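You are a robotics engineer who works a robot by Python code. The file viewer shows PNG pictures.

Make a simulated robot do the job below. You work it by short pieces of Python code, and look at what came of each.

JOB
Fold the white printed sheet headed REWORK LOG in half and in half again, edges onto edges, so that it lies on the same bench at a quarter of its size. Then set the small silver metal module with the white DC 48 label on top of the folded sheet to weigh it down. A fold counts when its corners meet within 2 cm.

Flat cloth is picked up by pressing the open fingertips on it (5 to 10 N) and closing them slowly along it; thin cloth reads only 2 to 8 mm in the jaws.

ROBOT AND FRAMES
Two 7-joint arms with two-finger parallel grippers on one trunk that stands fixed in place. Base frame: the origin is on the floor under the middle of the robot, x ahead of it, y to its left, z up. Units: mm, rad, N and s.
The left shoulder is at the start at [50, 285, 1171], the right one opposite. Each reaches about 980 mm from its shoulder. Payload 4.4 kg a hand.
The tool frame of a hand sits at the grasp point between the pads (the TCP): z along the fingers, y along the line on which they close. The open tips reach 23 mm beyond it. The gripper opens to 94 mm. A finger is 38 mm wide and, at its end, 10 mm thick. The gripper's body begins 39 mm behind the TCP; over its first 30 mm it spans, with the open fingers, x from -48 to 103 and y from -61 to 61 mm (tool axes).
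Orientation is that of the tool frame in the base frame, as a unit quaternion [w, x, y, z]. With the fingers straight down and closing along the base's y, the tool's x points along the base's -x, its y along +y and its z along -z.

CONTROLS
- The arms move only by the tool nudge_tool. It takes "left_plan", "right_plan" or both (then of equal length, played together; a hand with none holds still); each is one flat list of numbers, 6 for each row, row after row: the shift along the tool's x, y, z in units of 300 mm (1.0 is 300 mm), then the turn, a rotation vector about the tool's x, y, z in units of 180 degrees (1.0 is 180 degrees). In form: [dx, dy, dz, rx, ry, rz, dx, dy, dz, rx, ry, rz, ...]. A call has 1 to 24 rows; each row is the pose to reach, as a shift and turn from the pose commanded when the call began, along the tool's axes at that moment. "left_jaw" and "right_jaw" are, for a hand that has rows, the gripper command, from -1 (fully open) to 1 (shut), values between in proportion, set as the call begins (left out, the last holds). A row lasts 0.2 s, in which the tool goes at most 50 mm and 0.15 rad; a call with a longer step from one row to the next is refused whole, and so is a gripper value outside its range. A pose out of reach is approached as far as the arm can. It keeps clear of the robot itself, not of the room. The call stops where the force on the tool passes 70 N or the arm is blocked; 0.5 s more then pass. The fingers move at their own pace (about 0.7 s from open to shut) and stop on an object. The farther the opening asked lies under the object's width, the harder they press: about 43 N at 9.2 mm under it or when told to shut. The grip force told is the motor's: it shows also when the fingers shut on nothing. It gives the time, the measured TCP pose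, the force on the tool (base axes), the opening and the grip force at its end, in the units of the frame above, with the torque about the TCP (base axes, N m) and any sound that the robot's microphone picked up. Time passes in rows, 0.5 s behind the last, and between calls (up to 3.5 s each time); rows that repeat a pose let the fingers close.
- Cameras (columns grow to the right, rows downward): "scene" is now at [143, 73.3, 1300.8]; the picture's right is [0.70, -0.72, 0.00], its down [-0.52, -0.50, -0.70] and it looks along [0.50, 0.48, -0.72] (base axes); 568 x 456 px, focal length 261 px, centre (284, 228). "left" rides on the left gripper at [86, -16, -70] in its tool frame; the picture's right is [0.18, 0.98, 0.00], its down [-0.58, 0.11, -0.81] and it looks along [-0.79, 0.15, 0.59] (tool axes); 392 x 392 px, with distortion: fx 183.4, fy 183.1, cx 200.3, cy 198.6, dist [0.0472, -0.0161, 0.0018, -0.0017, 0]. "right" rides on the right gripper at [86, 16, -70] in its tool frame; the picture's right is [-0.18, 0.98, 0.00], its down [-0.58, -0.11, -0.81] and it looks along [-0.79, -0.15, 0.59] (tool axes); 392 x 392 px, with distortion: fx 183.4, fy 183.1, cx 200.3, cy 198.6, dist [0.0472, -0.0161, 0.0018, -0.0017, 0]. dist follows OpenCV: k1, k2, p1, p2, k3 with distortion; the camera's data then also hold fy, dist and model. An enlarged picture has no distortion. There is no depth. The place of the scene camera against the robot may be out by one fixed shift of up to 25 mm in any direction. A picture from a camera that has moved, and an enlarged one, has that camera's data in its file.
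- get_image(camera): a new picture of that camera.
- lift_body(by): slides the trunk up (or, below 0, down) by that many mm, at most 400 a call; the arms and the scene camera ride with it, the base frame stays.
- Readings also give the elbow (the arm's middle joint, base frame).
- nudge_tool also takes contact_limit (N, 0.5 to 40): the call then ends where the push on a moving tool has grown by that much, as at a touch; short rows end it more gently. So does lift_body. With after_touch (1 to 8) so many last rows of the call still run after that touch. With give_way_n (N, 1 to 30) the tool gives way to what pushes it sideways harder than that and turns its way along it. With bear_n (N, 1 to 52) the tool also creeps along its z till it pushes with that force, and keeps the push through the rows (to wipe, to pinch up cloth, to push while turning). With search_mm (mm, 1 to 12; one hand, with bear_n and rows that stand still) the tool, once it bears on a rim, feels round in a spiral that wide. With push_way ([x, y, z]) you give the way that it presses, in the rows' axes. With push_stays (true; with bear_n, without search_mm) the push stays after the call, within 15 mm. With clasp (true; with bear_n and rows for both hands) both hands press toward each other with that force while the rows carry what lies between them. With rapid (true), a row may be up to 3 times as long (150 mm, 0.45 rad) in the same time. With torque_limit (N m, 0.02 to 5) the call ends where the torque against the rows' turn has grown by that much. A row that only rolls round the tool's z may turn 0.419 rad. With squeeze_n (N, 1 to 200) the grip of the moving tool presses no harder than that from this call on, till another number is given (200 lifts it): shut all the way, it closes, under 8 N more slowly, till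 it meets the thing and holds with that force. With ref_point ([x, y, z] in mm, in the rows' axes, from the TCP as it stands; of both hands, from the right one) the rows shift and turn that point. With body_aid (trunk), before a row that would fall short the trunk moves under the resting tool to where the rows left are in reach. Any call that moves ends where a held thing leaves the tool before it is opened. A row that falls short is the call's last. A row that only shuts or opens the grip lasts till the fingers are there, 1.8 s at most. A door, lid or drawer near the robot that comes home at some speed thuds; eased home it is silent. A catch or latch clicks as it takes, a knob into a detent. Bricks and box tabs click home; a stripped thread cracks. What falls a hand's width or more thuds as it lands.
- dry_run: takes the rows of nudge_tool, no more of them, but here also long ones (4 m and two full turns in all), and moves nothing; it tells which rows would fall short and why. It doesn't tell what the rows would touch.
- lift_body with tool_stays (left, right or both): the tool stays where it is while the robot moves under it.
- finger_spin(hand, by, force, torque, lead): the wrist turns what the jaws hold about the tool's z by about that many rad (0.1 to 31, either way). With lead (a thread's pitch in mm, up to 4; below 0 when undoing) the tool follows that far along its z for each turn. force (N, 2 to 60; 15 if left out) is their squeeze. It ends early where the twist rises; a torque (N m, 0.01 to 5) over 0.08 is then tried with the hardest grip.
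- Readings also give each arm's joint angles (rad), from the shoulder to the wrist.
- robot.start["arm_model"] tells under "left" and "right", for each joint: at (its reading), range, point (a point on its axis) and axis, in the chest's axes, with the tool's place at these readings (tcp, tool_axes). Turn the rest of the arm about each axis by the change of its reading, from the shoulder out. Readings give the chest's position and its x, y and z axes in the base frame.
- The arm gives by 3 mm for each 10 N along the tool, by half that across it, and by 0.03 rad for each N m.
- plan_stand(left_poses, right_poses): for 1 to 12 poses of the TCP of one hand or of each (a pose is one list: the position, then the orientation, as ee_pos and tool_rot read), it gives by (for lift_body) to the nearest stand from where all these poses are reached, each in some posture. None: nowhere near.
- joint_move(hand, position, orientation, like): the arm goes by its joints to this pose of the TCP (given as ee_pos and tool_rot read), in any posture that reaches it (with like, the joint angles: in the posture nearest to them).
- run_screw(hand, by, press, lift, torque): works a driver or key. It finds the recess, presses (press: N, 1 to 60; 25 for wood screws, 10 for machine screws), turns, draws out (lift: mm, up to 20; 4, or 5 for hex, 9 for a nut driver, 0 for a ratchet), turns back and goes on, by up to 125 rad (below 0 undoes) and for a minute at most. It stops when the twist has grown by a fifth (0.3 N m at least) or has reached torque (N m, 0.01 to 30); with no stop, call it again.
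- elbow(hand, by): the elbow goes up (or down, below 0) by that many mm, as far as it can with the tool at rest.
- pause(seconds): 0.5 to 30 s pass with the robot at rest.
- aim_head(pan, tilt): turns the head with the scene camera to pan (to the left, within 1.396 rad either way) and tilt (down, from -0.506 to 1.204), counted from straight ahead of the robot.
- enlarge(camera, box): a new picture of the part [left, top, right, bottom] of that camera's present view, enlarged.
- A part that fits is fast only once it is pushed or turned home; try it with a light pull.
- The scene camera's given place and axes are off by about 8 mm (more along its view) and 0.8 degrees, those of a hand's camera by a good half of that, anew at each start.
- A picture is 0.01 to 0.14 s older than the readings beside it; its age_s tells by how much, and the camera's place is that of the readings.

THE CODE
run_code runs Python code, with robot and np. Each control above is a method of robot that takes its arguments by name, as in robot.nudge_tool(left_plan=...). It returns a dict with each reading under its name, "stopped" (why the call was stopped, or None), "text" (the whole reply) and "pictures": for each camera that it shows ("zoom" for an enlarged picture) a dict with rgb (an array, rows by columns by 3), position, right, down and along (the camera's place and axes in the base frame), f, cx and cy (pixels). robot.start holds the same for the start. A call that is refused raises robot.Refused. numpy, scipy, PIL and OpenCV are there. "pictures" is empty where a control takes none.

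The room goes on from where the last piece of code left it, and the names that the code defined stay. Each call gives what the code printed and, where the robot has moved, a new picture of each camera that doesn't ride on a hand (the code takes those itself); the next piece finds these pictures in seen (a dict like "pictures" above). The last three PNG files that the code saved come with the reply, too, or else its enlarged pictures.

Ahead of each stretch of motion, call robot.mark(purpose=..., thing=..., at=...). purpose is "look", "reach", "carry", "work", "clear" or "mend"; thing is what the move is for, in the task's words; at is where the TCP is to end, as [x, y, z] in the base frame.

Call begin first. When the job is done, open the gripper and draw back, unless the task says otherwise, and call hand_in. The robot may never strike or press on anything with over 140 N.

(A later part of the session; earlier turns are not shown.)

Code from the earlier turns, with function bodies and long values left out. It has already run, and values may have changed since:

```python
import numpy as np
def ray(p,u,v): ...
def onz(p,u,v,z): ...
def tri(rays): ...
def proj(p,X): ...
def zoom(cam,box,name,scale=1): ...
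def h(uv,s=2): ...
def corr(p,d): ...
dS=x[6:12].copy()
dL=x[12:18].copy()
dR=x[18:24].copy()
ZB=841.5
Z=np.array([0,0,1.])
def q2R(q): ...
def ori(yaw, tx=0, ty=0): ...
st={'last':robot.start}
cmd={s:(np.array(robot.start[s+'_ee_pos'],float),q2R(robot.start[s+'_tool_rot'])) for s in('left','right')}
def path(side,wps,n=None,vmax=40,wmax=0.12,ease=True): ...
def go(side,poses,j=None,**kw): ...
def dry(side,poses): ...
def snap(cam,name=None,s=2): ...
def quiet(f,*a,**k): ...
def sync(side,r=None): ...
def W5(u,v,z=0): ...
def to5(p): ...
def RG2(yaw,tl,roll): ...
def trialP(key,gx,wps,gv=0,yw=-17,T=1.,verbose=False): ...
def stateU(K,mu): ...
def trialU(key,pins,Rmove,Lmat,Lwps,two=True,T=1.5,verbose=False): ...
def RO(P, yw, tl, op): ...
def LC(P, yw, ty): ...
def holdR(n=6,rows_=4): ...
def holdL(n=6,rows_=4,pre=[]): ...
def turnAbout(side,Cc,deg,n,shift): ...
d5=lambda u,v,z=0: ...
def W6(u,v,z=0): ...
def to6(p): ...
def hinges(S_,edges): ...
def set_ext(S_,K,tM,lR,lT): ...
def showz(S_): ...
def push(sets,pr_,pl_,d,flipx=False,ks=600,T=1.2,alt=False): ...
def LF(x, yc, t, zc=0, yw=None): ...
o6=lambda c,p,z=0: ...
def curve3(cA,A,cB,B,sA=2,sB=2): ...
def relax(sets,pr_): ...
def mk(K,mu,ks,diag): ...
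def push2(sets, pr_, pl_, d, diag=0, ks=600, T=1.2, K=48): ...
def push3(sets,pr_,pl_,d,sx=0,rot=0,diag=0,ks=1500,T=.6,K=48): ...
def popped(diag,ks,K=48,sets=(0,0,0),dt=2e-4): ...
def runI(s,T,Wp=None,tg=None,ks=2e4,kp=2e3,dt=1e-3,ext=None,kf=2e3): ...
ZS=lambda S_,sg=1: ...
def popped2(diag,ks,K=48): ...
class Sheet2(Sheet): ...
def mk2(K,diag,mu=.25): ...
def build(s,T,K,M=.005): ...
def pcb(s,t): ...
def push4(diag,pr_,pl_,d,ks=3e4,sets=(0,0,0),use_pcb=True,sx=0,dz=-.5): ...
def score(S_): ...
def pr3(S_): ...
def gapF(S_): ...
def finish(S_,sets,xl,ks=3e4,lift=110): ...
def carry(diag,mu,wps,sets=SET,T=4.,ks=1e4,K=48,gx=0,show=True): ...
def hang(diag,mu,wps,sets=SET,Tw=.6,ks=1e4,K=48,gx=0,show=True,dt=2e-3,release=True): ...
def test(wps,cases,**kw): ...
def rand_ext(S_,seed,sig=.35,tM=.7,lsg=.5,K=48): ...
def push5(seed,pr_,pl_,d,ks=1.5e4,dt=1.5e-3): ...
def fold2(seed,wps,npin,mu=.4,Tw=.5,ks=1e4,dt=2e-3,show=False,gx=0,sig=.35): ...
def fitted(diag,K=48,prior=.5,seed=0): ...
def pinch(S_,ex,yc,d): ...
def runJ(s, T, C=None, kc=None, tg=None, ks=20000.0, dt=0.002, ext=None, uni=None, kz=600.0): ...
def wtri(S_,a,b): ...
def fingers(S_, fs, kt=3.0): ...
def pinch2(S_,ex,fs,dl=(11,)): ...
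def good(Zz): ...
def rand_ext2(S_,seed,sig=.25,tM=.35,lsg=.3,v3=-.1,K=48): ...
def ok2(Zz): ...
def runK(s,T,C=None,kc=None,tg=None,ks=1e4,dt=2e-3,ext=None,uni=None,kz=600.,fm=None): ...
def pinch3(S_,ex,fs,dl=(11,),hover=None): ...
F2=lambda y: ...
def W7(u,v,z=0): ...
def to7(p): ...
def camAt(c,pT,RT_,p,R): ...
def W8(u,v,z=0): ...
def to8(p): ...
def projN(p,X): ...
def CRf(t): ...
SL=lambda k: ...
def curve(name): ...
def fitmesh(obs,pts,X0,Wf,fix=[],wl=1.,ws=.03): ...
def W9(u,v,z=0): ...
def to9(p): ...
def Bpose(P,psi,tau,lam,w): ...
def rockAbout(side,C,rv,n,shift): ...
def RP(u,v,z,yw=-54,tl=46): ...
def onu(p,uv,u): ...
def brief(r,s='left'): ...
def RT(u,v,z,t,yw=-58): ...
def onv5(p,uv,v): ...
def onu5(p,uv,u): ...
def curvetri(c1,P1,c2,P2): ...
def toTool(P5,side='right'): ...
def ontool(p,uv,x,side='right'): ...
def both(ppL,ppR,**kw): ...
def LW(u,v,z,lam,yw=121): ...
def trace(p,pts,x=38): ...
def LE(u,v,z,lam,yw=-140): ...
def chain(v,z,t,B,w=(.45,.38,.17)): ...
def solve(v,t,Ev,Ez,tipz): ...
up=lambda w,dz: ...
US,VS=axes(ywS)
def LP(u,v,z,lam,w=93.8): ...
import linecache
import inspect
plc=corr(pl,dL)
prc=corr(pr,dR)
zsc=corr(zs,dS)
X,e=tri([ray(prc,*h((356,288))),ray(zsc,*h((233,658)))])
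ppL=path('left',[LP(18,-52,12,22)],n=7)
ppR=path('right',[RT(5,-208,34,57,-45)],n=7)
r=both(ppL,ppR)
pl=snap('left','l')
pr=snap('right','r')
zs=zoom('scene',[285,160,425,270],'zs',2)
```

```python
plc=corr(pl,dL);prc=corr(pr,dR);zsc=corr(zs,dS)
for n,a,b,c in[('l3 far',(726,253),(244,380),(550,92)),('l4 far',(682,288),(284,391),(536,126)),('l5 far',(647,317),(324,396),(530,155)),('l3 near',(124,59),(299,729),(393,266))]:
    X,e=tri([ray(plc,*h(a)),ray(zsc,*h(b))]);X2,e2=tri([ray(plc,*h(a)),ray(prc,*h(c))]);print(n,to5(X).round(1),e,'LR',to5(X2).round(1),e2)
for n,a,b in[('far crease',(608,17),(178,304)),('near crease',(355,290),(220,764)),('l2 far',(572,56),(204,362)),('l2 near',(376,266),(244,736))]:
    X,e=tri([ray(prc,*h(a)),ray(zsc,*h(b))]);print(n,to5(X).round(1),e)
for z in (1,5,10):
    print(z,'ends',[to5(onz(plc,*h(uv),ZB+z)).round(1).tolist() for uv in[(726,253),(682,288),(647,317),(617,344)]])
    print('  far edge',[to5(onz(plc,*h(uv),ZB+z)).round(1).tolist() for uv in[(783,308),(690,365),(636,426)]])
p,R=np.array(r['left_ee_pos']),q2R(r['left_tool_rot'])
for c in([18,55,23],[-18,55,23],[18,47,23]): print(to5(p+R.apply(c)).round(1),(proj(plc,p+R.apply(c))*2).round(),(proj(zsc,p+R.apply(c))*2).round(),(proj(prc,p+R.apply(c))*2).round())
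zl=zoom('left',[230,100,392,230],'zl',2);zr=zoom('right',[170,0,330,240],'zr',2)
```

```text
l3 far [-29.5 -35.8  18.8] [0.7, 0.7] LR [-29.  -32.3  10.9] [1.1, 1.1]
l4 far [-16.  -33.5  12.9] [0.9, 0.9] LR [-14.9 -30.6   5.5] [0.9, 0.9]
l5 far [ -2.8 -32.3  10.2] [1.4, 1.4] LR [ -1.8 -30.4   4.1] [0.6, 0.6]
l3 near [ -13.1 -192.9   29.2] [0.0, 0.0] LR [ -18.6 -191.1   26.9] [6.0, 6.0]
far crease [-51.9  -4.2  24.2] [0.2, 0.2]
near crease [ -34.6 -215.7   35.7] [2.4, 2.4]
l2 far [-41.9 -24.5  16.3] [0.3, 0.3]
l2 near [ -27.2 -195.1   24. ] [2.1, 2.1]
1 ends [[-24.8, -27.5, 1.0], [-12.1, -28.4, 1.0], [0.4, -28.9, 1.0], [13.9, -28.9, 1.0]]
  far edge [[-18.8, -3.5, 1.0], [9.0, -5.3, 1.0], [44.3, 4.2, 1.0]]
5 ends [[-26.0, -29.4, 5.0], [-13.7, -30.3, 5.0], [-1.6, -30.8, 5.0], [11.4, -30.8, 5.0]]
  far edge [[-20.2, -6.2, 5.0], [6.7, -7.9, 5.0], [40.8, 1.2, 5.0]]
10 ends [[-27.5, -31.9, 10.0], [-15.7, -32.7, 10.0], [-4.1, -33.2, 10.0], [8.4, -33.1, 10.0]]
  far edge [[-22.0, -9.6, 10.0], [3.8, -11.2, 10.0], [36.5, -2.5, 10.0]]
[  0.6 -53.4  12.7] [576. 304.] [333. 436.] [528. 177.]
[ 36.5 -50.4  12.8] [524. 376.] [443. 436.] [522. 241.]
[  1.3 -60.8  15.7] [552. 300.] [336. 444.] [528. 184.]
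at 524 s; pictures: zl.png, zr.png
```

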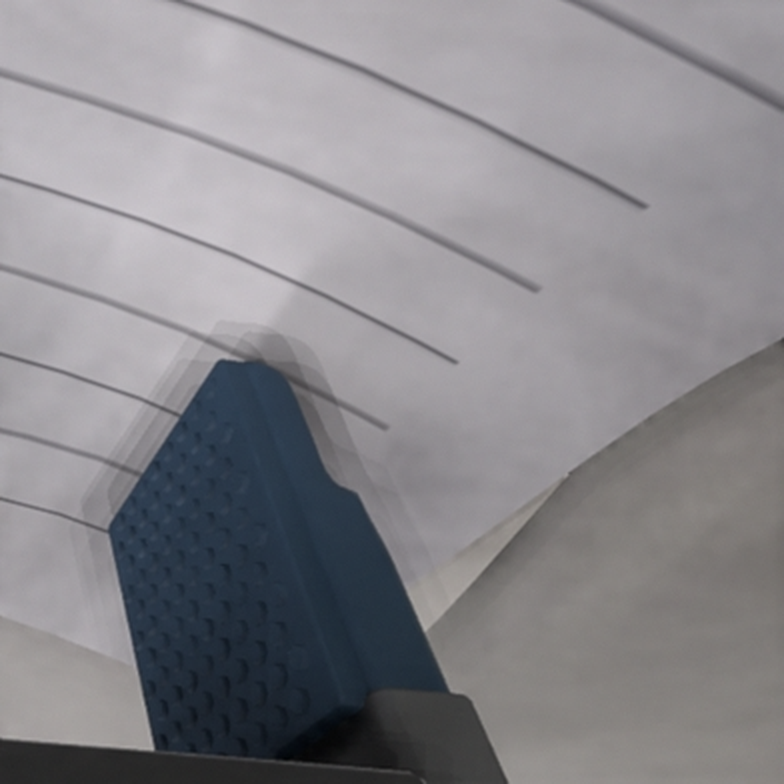

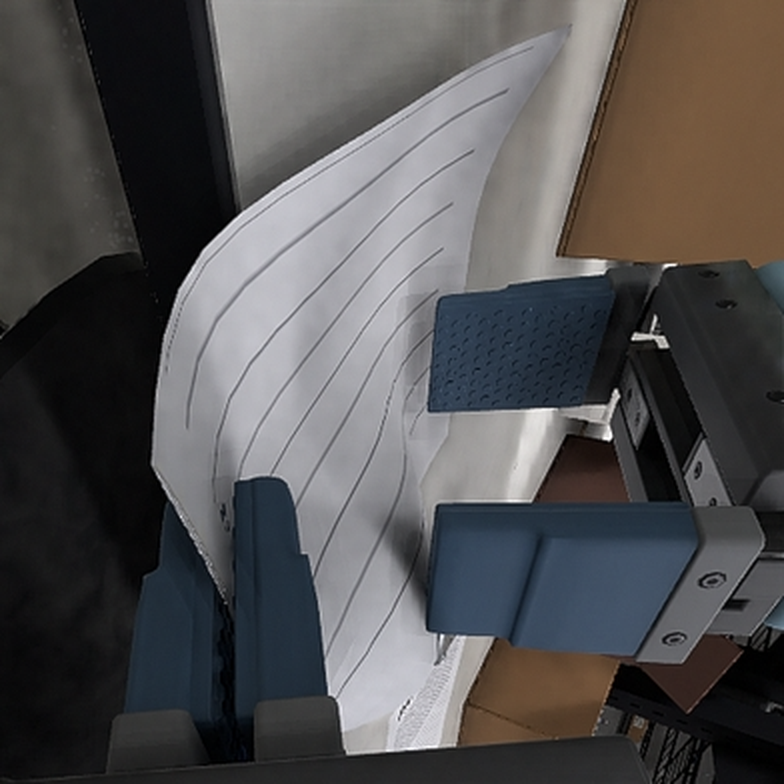

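```python
down=cmd['left'][1].inv().apply([0,0,-1]).tolist()
pp=[LP(18,-54,8,22),LP(18,-55,4,22),LP(18,-55,1,22)];pp+=[pp[-1]]*2
r=quiet(go,'left',pp,bear_n=9,push_way=down,push_stays=True);brief(r,'right')
p,R=cmd['left'];print('tip',to5(p+R.apply([0,55,23])).round(1))
pl=snap('left','l');zr=zoom('right',[170,0,330,240],'zr',2);zs=zoom('scene',[285,160,425,270],'zs',2)
```

```text
>> left uvz5 [ 22.6 -95.8  43. ] F [0.06 2.51 7.  ] T [0.282 0.158 0.07 ] open 93.8 0.0 stop None elbow z 1044.0 
>> right uvz5 [   5.2 -208.4   36. ] F [-0.24 -1.99 -0.16] T [0.026 0.095 0.03 ] open 2.7 4.9 stop None elbow z 1160.7 chair 136
tip [ 19.  -53.1   1.5]
at 526 s; pictures: scene, l.png, zr.png, zs.png
```

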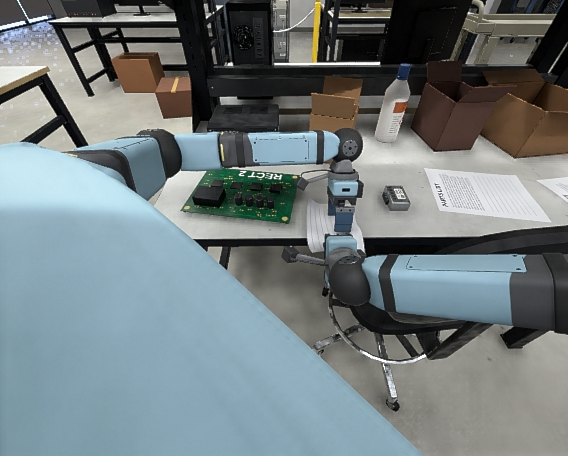

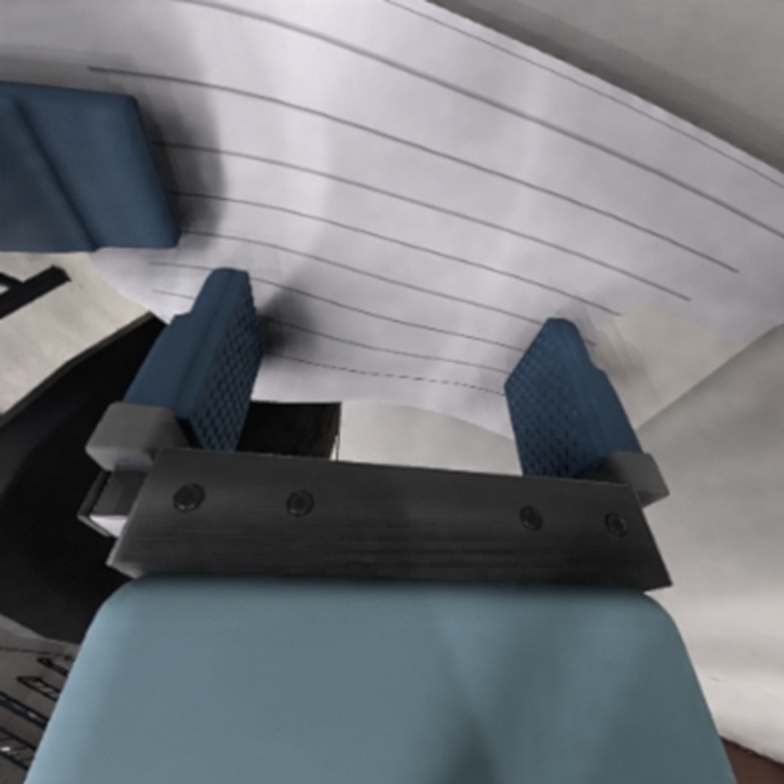

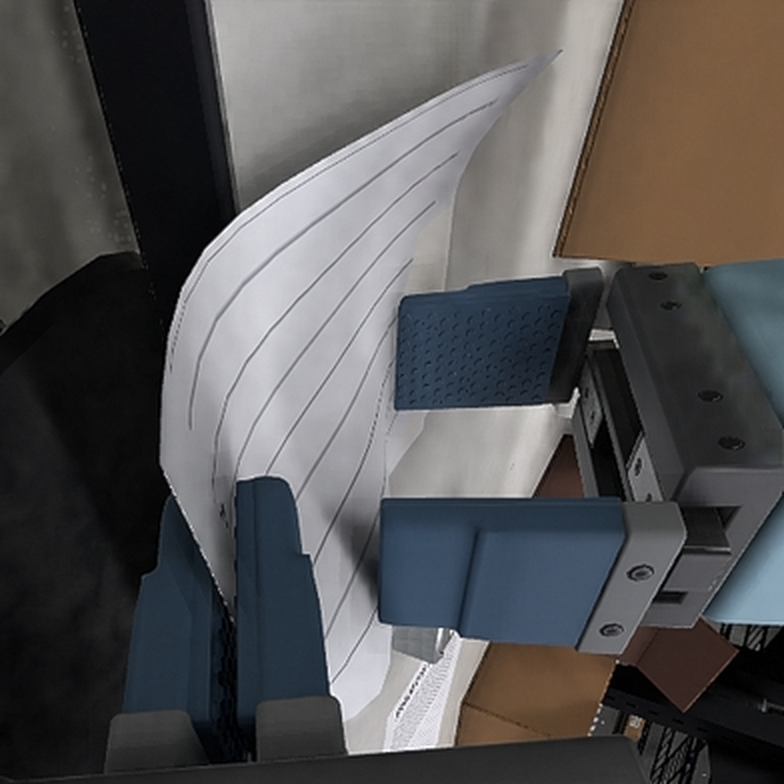

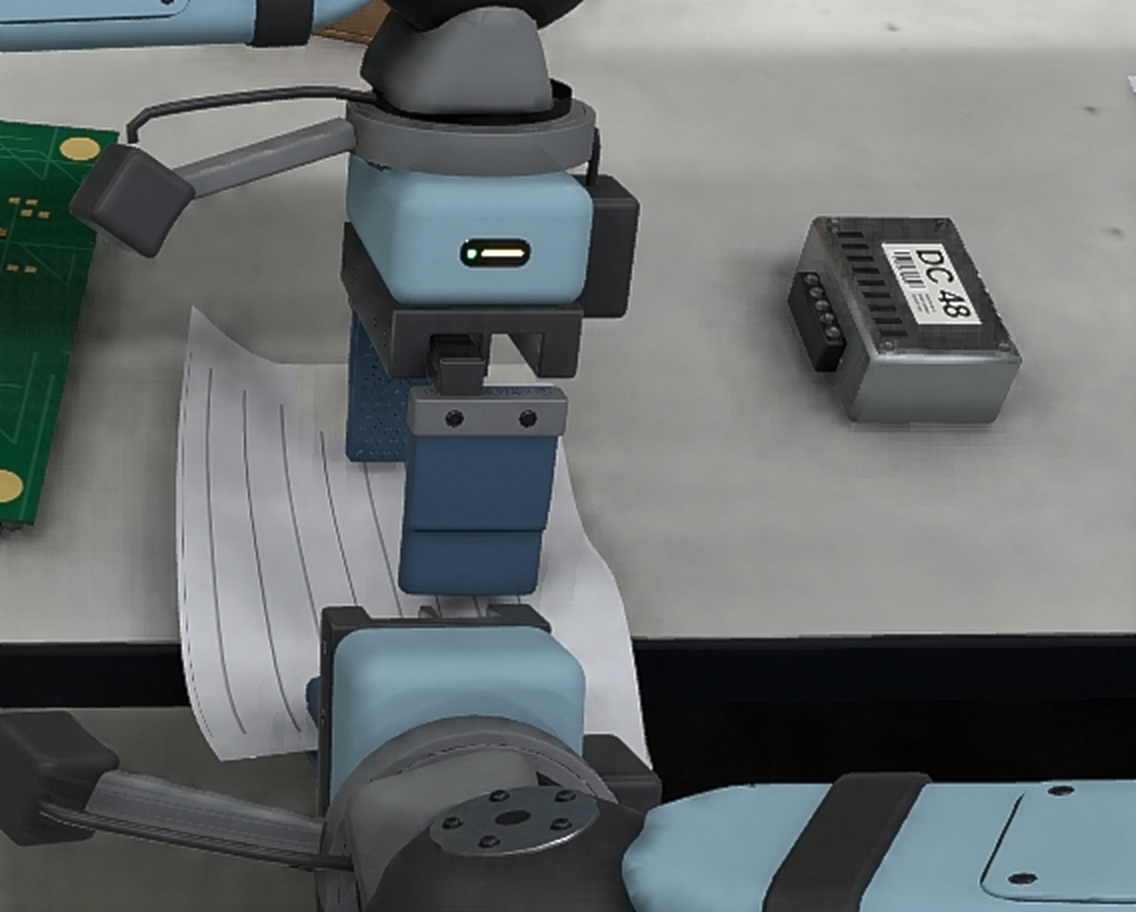

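```python
robot.mark(purpose='work',thing='REWORK LOG sheet: push up the second fold',at=RT(4,-178,22,57,-45)[0].tolist())
pp=[RT(5,v,z,57,-45) for v,z in[(-208,31),(-207.5,25),(-206,19),(-203.5,15),(-201,13)]]
r=quiet(go,'right',pp,1.0,squeeze_n=8);brief(r,'left')
pl=snap('left','l');zr=zoom('right',[170,0,330,240],'zr',2);zs=zoom('scene',[285,160,425,270],'zs',2)
```

```text
>> right uvz5 [   4.9 -204.3   18. ] F [ 0.36 -4.8   6.9 ] T [ 0.342 -0.071 -0.05 ] open 3.6 9.2 stop None elbow z 1209.3 chair 139
>> left uvz5 [ 22.4 -95.6  43. ] F [-2.04  1.78 12.1 ] T [0.611 0.071 0.01 ] open 93.8 0.2 stop None elbow z 1039.9
at 527 s; pictures: scene, l.png, zr.png, zs.png
```

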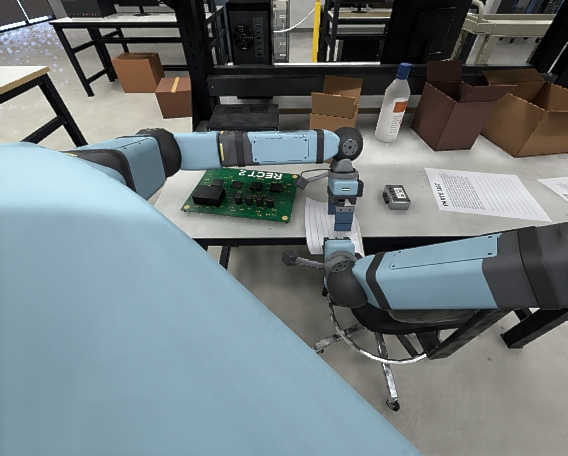

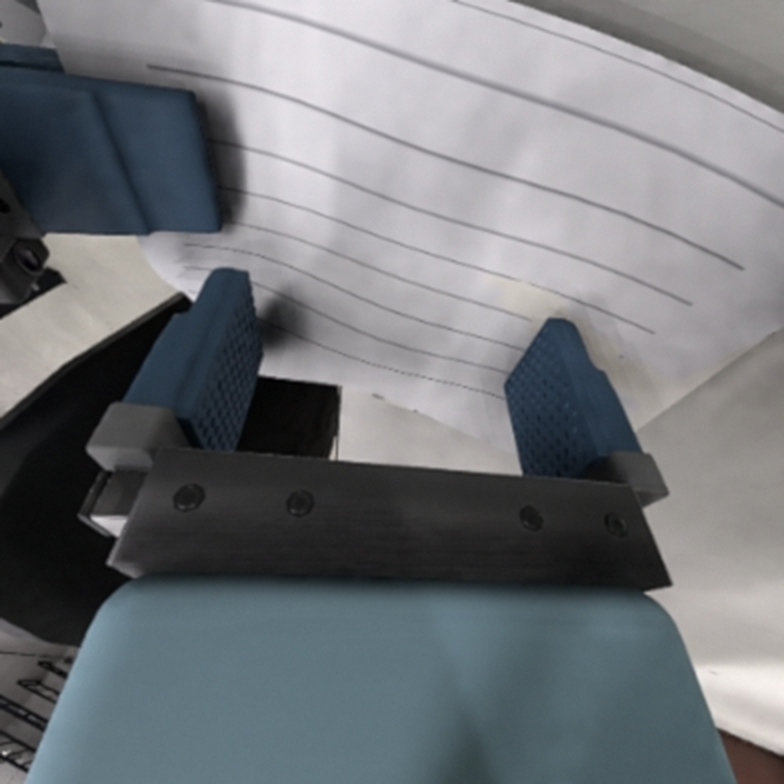

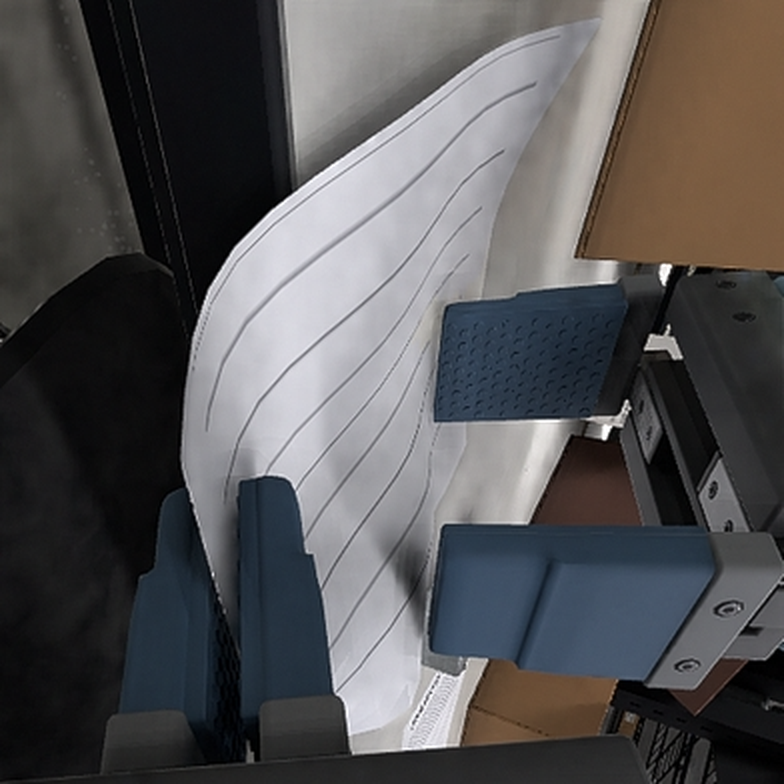

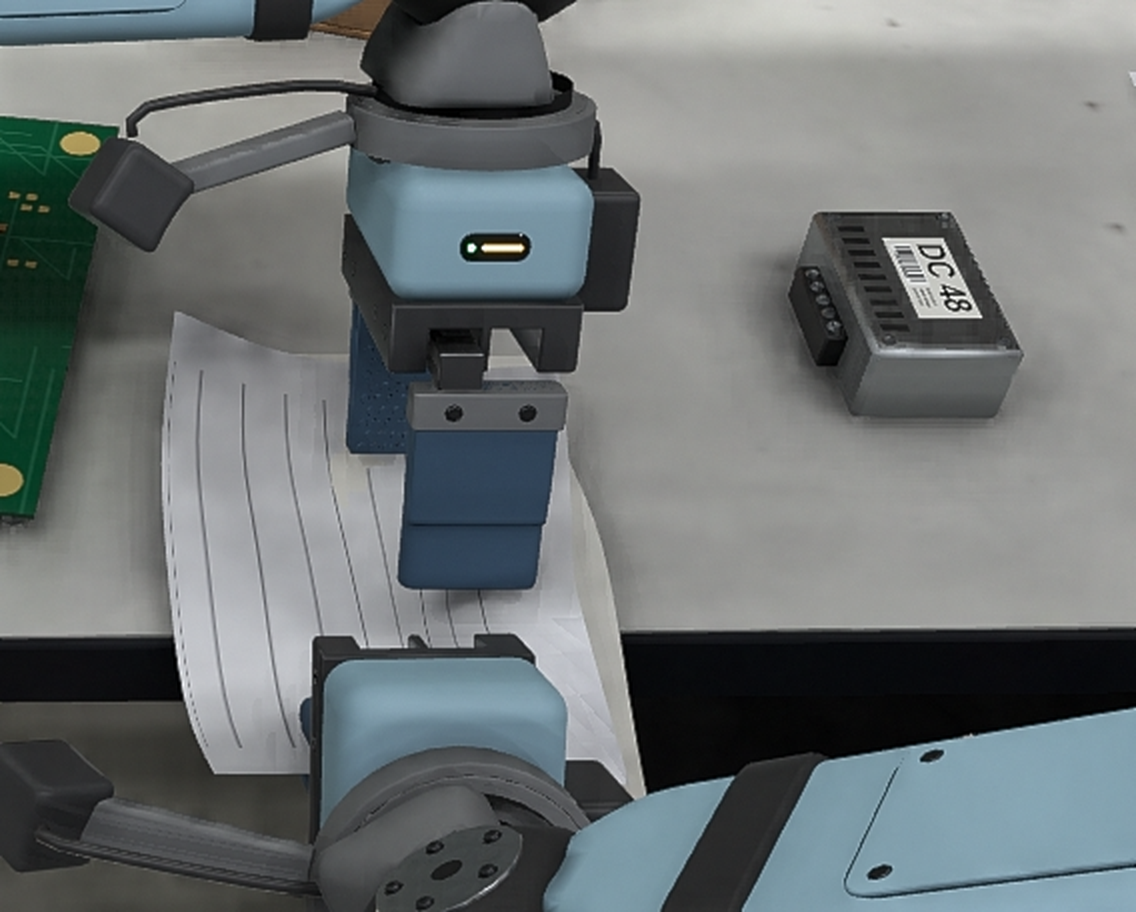

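```python
zr1=zr;zs1=zs
zl=zoom('left',[0,0,392,260],'zl',2)
```

```text
at 527 s; pictures: zl.png
```

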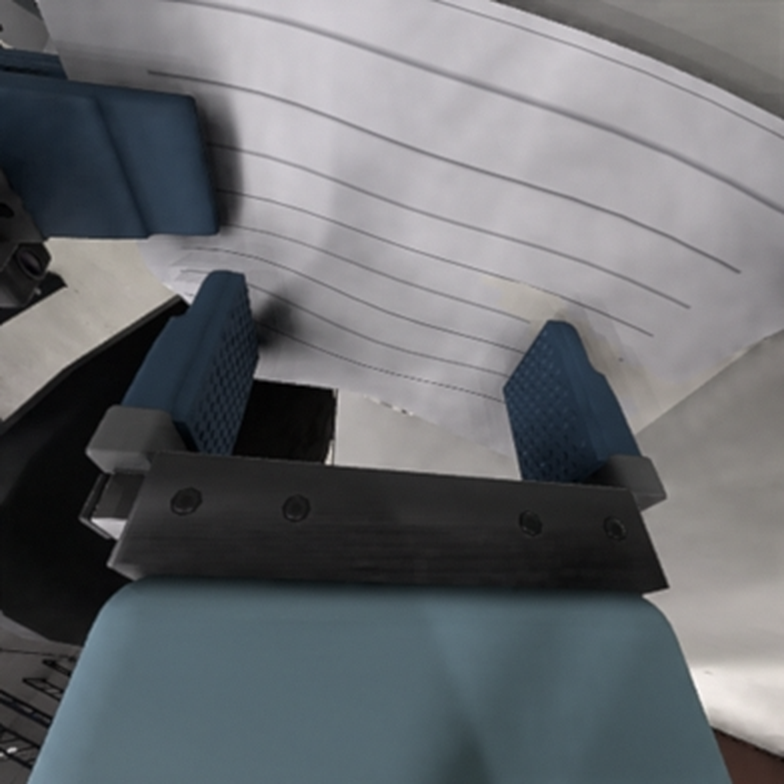

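```python
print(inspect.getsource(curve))
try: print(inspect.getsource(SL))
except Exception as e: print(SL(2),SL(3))
cl=corr(zl,dL);cr=corr(zr1,dR);cs=corr(zs1,dS)
obs=[(cl,'crease',[(500,3),(600,35),(700,78),(780,120)]),(cl,'l2',[(200,3),(300,28),(400,66),(500,98),(600,129),(700,172),(780,216)]),(cl,'l3',[(200,78),(300,104),(400,144),(500,179),(600,210),(700,253)]),
(cl,'l4',[(220,145),(300,167),(400,206),(500,238),(600,269)]),(cl,'l5',[(225,191),(300,211),(400,248),(500,277),(600,311)]),(cl,'l6',[(230,226),(300,245),(400,283),(500,313)]),(cl,'l7',[(250,254),(300,272),(400,314),(500,343)]),(cl,'l8',[(300,300),(400,346),(500,371)]),(cl,'l9',[(300,341),(400,374),(495,398)]),(cl,'open',[(260,380),(335,388),(420,412),(505,455)]),(cl,'far',[(780,337),(700,392),(645,427)]),(cl,'near',[(42,5),(62,70)]),
(cr,'crease',[(183,440),(189,360),(205,295),(240,240),(300,185),(400,115),(480,55),(540,30)]),(cr,'l2',[(215,375),(245,320),(300,272),(400,202),(460,138),(500,100)]),(cr,'l3',[(232,455),(260,398),(320,340),(400,272),(460,190)]),(cr,'l4',[(275,455),(330,402),(400,322),(450,242)]),(cr,'l5',[(305,487),(375,410),(430,310)]),(cr,'l6',[(312,530),(380,440),(425,360)]),(cr,'l7',[(325,590),(390,495),(425,410)]),(cr,'l8',[(335,645),(400,550),(428,490)]),(cr,'far',[(570,65),(520,140),(497,205),(488,275)]),
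(cs,'crease',[(166,380),(162,470),(170,580),(184,690),(198,745)]),(cs,'l2',[(198,440),(202,540),(213,650),(228,715)]),(cs,'l3',[(242,450),(250,550),(265,640),(280,715)]),(cs,'l4',[(290,460),(305,550),(318,625)]),(cs,'l5',[(332,470),(350,560),(364,640)]),(cs,'open',[(570,470),(580,600),(610,690),(635,760)]),(cs,'far',[(230,335),(290,354),(345,355)]),(cs,'near',[(250,773),(305,774)])]
pts=[(cr,0.,1.,(600,18)),(cs,0.,1.,(175,312)),(cs,0.,0.,(214,773)),(cr,0.,0.,(185,480)),(cl,SL(3),.9,(740,271)),(cl,SL(4),.9,(689,307)),(cl,SL(5),.9,(652,335)),(cl,SL(3),.1,(149,71)),(cr,SL(2),.9,(536,85)),(cr,SL(3),.9,(504,151)),(cr,SL(4),.9,(481,208)),(cr,SL(5),.9,(468,254)),(cr,SL(2),.1,(207,431)),(cr,SL(3),.1,(226,503)),(cs,SL(2),.9,(201,370)),(cs,SL(3),.9,(244,384)),(cs,SL(2),.1,(240,747)),(cs,SL(3),.1,(294,747))]
X0=np.array([[[-36+34.6*i-3*j,[-207,-162,-112,-61,-9][j],[20,2,10,2,2][j]+(8 if i==0 else 0)] for j in range(5)] for i in range(5)],float)
G=fitmesh(obs,pts,X0,W5,fix=[(2,3,2)])
```

```text
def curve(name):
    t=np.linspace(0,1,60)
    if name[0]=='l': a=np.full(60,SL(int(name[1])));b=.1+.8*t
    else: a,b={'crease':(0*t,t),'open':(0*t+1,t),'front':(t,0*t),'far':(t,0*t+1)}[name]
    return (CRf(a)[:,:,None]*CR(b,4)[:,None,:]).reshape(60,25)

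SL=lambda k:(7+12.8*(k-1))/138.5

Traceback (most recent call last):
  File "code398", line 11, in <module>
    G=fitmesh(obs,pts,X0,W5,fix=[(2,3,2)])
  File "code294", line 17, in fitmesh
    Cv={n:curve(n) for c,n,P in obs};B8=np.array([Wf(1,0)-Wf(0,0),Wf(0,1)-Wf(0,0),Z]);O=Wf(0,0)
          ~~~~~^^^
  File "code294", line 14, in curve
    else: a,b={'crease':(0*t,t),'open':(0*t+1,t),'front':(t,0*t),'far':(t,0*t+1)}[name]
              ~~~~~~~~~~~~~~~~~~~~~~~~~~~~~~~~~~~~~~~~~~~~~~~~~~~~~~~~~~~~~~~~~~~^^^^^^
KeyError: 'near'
at 527 s; pictures: none, as the robot has not moved
```

```python
obs=[(c,'front' if n=='near' else n,P) for c,n,P in obs]
G=fitmesh(obs,pts,X0,W5,fix=[(2,3,2)])
```

```text
rms image 1.2 max 3.8 mesh 6.8
( -52   -8  20)  ( -23   -7   3)  (  12   -7   1)  (  44  -11  12)  (  79  -13  11)
( -55  -60  11)  ( -24  -60   3)  (  11  -60   2)  (  43  -63   7)  (  76  -66   8)
( -50 -113   5)  ( -19 -112   8)  (  15 -109   8)  (  38 -112  25)  (  71 -117  20)
( -46 -166   1)  ( -12 -164   0)  (  23 -159   6)  (  34 -165  31)  (  65 -164  45)
( -39 -213  22)  (  -7 -211  21)  (  27 -209  23)  (  61 -208  17)  (  86 -188   3)
at 527 s; pictures: none, as the robot has not moved
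```

```python
pp=[RT(u,v,z,57.5,-45) for u,v,z in[(4.8,-199,14),(4.6,-196,15),(4.4,-193,16),(4.2,-190,17),(4,-189,17.5)]]
r=quiet(go,'right',pp);brief(r,'left')
zl=zoom('left',[0,0,392,260],'zl',2);zr=zoom('right',[170,0,330,240],'zr',2);zs=zoom('scene',[285,160,425,270],'zs',2)
```

```text
>> right uvz5 [   3.3 -191.1   19.4] F [ 0.52 -6.34  2.4 ] T [ 0.094 -0.011 -0.17 ] open 3.6 10.1 stop None elbow z 1207.4 chair 134
>> left uvz5 [ 22.6 -96.   44.1] F [0.1  6.48 7.4 ] T [ 0.482 -0.12  -0.04 ] open 93.8 0.1 stop None elbow z 1039.9
at 528 s; pictures: scene, zl.png, zr.png, zs.png
```

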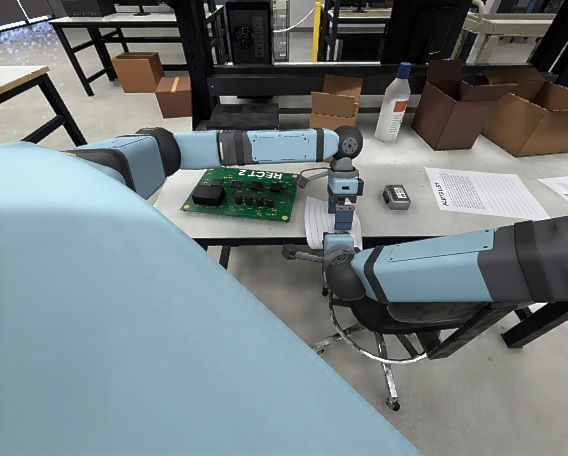

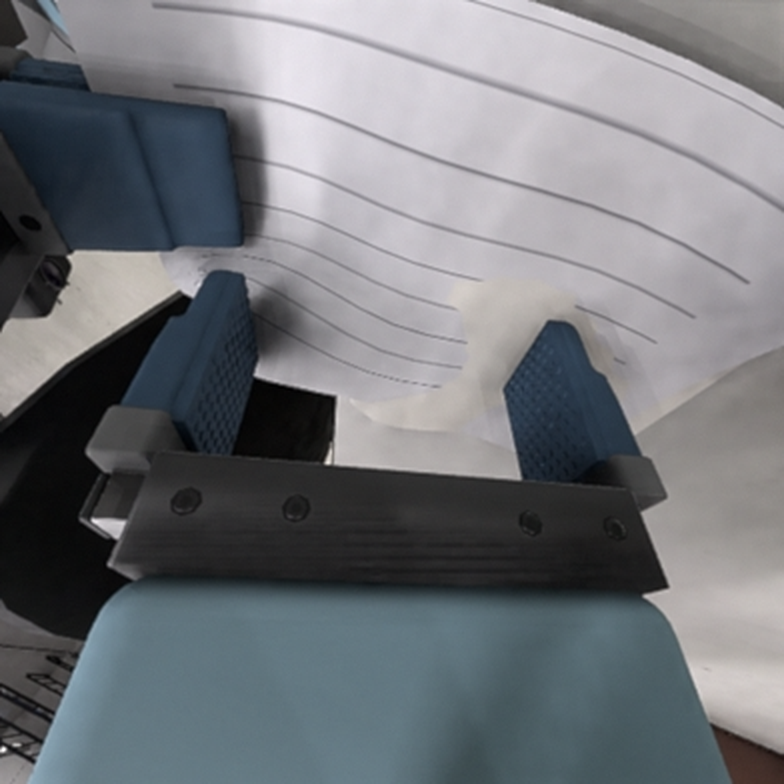

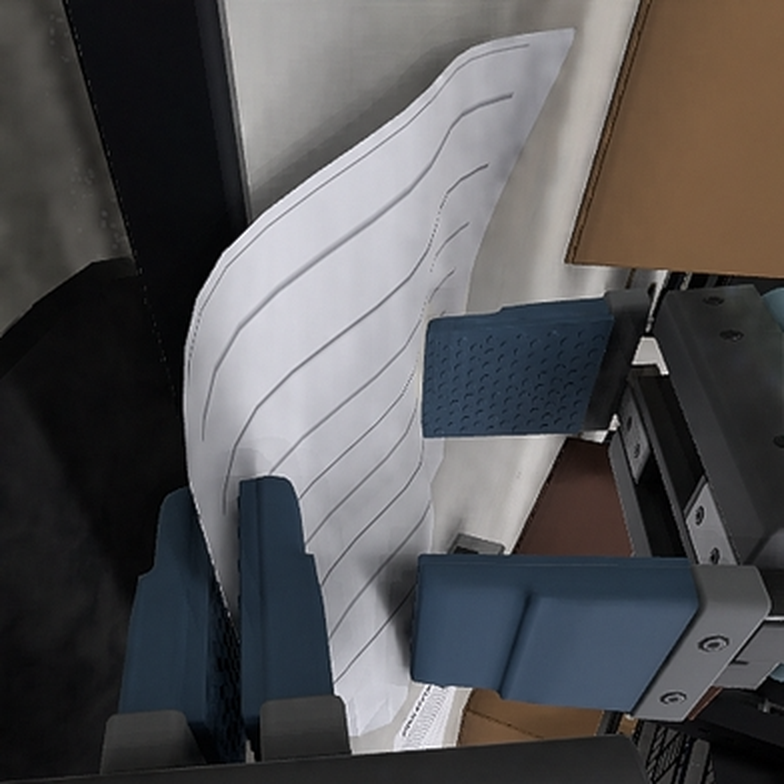

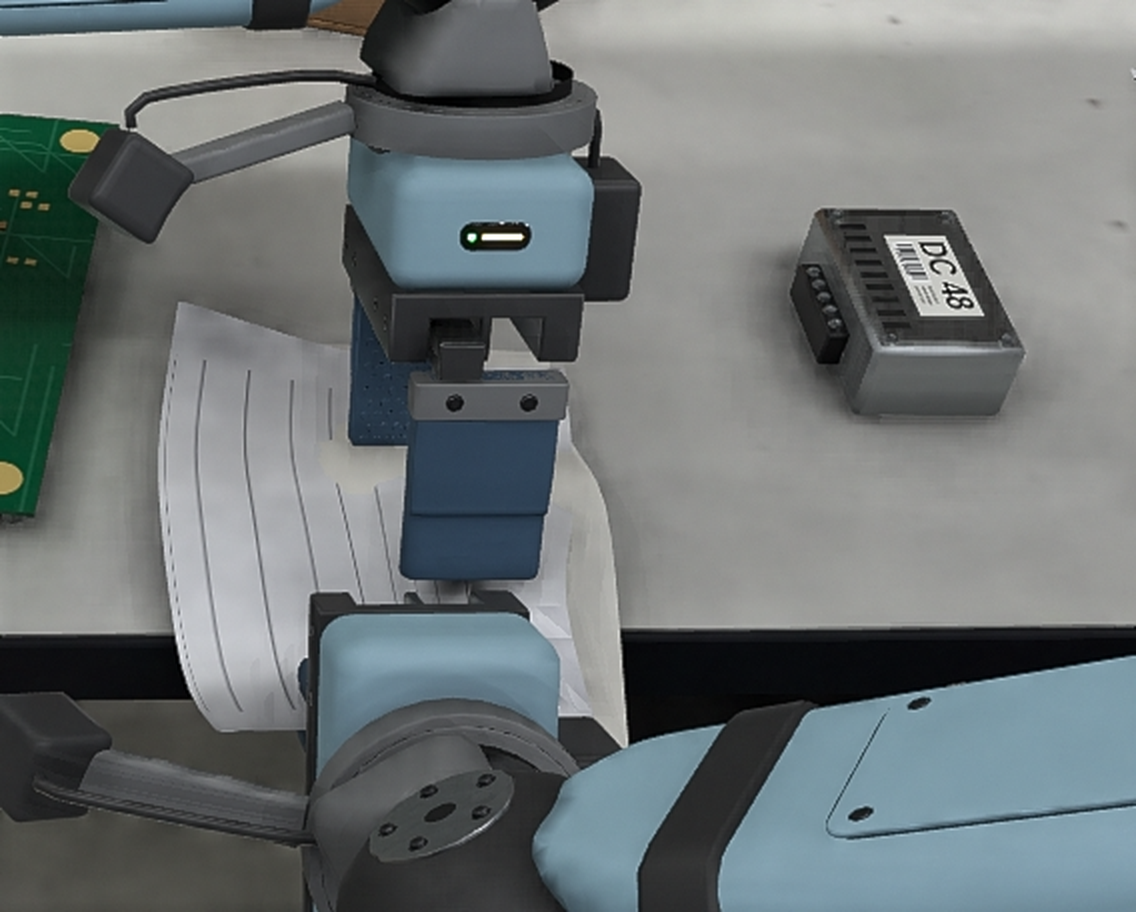

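```python
cl=corr(zl,dL);cr=corr(zr,dR);cs=corr(zs,dS)
obs=[(cl,'crease',[(540,3),(620,26),(700,59),(780,107)]),(cl,'l2',[(200,8),(300,25),(400,56),(500,87),(600,115),(700,158),(780,213)]),(cl,'l3',[(220,89),(300,106),(400,144),(500,180),(600,206),(700,253)]),
(cl,'l4',[(240,157),(300,168),(400,212),(500,241),(600,267)]),(cl,'l5',[(245,203),(300,215),(400,259),(470,279)]),(cl,'l6',[(250,236),(300,247),(400,294),(455,308)]),(cl,'l7',[(250,257),(300,273),(400,327),(462,342)]),(cl,'l8',[(260,283),(320,322),(400,358),(458,367)]),(cl,'l9',[(265,317),(330,358),(400,381),(440,386)]),(cl,'open',[(260,379),(335,395)]),(cl,'far',[(780,346),(700,390),(645,427)]),(cl,'front',[(60,5),(82,70)]),
(cr,'crease',[(185,440),(186,350),(200,290),(230,243),(300,187),(380,128),(430,85),(460,45),(520,33)]),(cr,'l2',[(210,378),(240,325),(300,272),(380,208),(425,165),(455,117)]),(cr,'l3',[(230,455),(258,403),(320,346),(400,282),(430,240),(450,185)]),(cr,'l4',[(275,470),(330,417),(400,355),(428,285),(445,243)]),(cr,'l5',[(303,497),(380,422),(415,375)]),(cr,'l6',[(310,538),(385,460),(415,420)]),(cr,'l7',[(325,587),(390,505),(420,460)]),(cr,'l8',[(335,632),(400,550),(425,515)]),(cr,'l9',[(340,678),(412,595)]),(cr,'far',[(560,65),(520,150),(480,230),(468,300)]),
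(cs,'crease',[(167,380),(159,470),(167,580),(181,670),(198,712)]),(cs,'l2',[(198,430),(200,530),(211,620),(226,685)]),(cs,'l3',[(246,450),(252,540),(266,630),(280,680)]),(cs,'l4',[(295,460),(308,540),(316,585)]),(cs,'l5',[(340,490),(352,550),(361,595)]),(cs,'l6',[(378,495),(392,590)]),(cs,'open',[(572,540),(566,600),(580,670),(590,710)]),(cs,'far',[(230,320),(290,338),(345,348)]),(cs,'front',[(250,732),(305,730)])]
pts=[(cr,0.,1.,(574,29)),(cs,0.,1.,(179,302)),(cs,0.,0.,(218,731)),(cr,0.,0.,(188,485)),(cl,SL(3),.9,(749,283)),(cl,SL(4),.9,(695,317)),(cl,SL(5),.9,(656,342)),(cl,SL(3),.1,(174,85)),(cl,SL(2),.1,(153,5)),(cr,SL(2),.9,(513,96)),(cr,SL(3),.9,(488,165)),(cr,SL(4),.9,(467,223)),(cr,SL(5),.9,(455,271)),(cr,SL(2),.1,(203,441)),(cr,SL(3),.1,(224,513)),(cs,SL(2),.9,(205,360)),(cs,SL(3),.9,(249,370)),(cs,SL(2),.1,(242,710)),(cs,SL(3),.1,(297,706))]
X0=G.copy();X0[:,0,1]+=13;X0[:,1,1]+=12;X0[:,2,1]+=6;X0[:,2,2]+=12
G2=fitmesh(obs,pts,X0,W5,fix=[(2,3,2)])
zs2=zoom('scene',[335,205,370,255],'zs2',2);zr2=zoom('right',[220,140,290,240],'zr2',2);zl2=zoom('left',[70,110,190,210],'zl2',2)
```

```text
rms image 1.21 max 4.5 mesh 7.9
( -51   -3  19)  ( -20   -2   6)  (  15   -3   0)  (  46   -6  15)  (  77   -9  31)
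( -55  -54   5)  ( -24  -53   3)  (  14  -55   2)  (  47  -58   8)  (  80  -60  18)
( -54 -107  12)  ( -22 -104  16)  (  13 -100  18)  (  39 -107  29)  (  72 -112  25)
( -47 -158   3)  ( -13 -154   3)  (  22 -149   9)  (  29 -158  33)  (  60 -160  45)
( -40 -204  26)  (  -7 -201  24)  (  24 -194  36)  (  52 -203  18)  (  76 -185   1)
at 528 s; pictures: zs2.png, zr2.png, zl2.png
```

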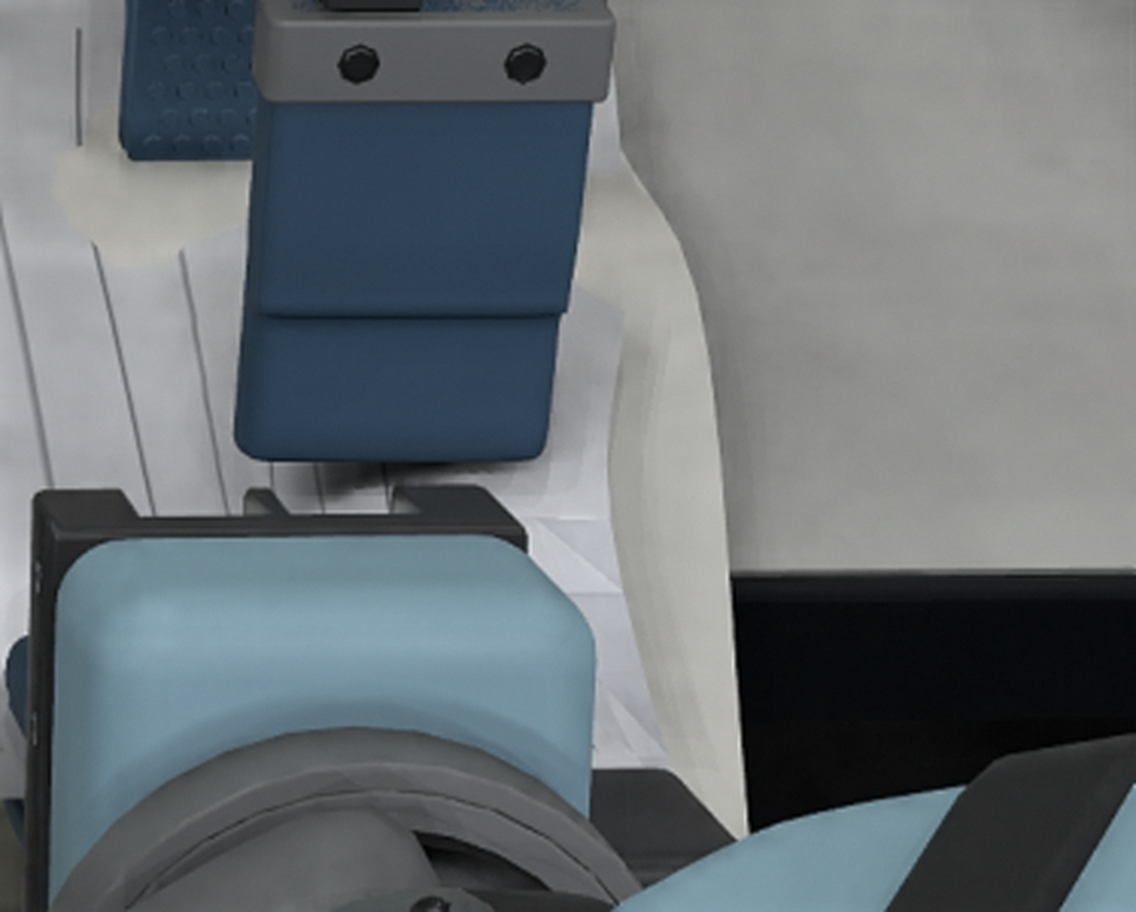

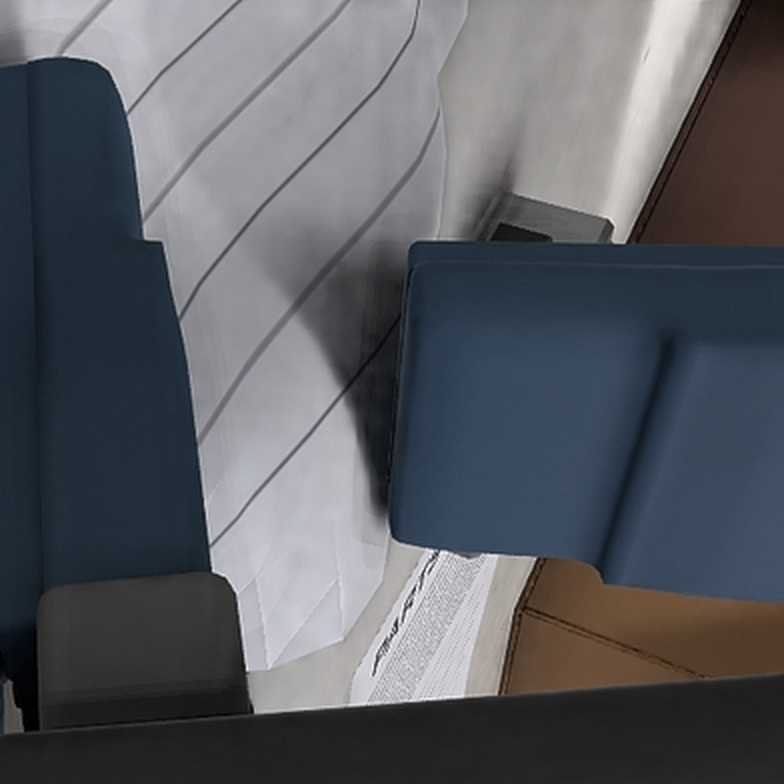

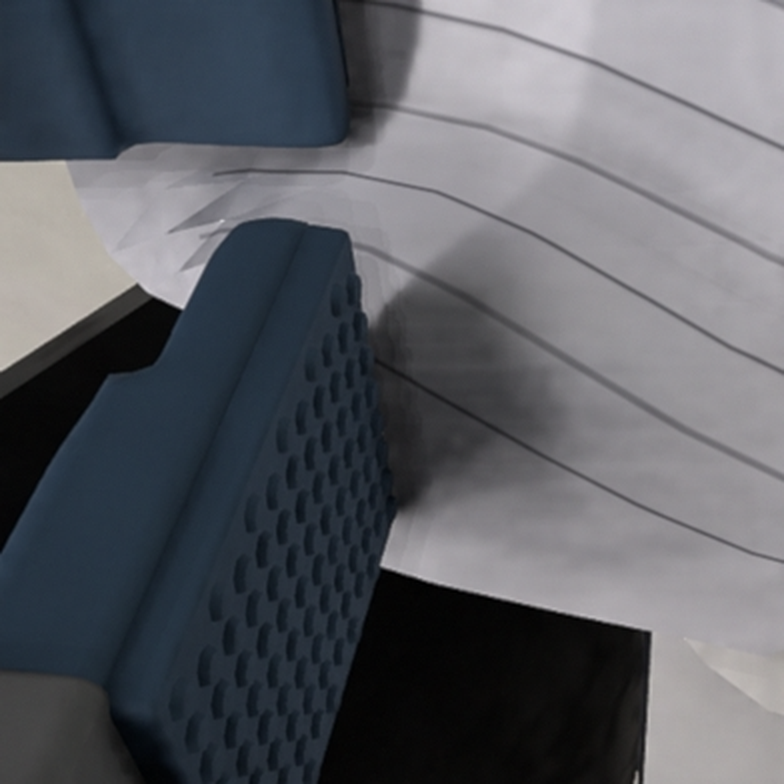

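```python
sync('left');p0,Ra=cmd['left'];print(to5(p0),to5(cmd['right'][0]))
r=st['last'];ch=np.array(r['chest position'])
S=[2,6,11,17,23,29,35,39,41]
ppL=[(p0+s*VS-.4*Z*min(1,s/6),Ra) for s in S]
pR=cmd['right'][0]
ppR=[(pR+(s-2*min(1,s/11))*VS+Z*dz,ori(-45,-57.5-1*min(1,s/17))) for s,dz in zip(S,[2,5,8,9.5,10,10,9.5,9,8.5])]
dry('left',ppL);dry('right',ppR)
robot.mark(purpose='work',thing='REWORK LOG sheet: slide the ridge of the second fold onto the bench',at=ppL[-1][0].tolist())
r=both(ppL,ppR)
zl=zoom('left',[0,0,392,260],'zl',2);zr=zoom('right',[170,0,330,240],'zr',2);zs=zoom('scene',[285,160,425,270],'zs',2)
```

```text
[ 22.64560978 -96.04320953  44.1       ] [   4.  -189.    17.5]
every row is in reach
every row is in reach
>> left uvz5 [ 19.8 -56.4  44.8] F [ 1.91  1.41 12.3 ] T [ 0.224 -0.168  0.04 ] open 93.8 0.1 stop None elbow z 1044.8 
>> right uvz5 [  -0.9 -152.3   27.2] F [-1.06 -4.16  0.3 ] T [-0.083 -0.023 -0.1  ] open 3.8 6.5 stop None elbow z 1138.3 chair 109
arm gap 221.0
at 531 s; pictures: scene, zl.png, zr.png, zs.png
```

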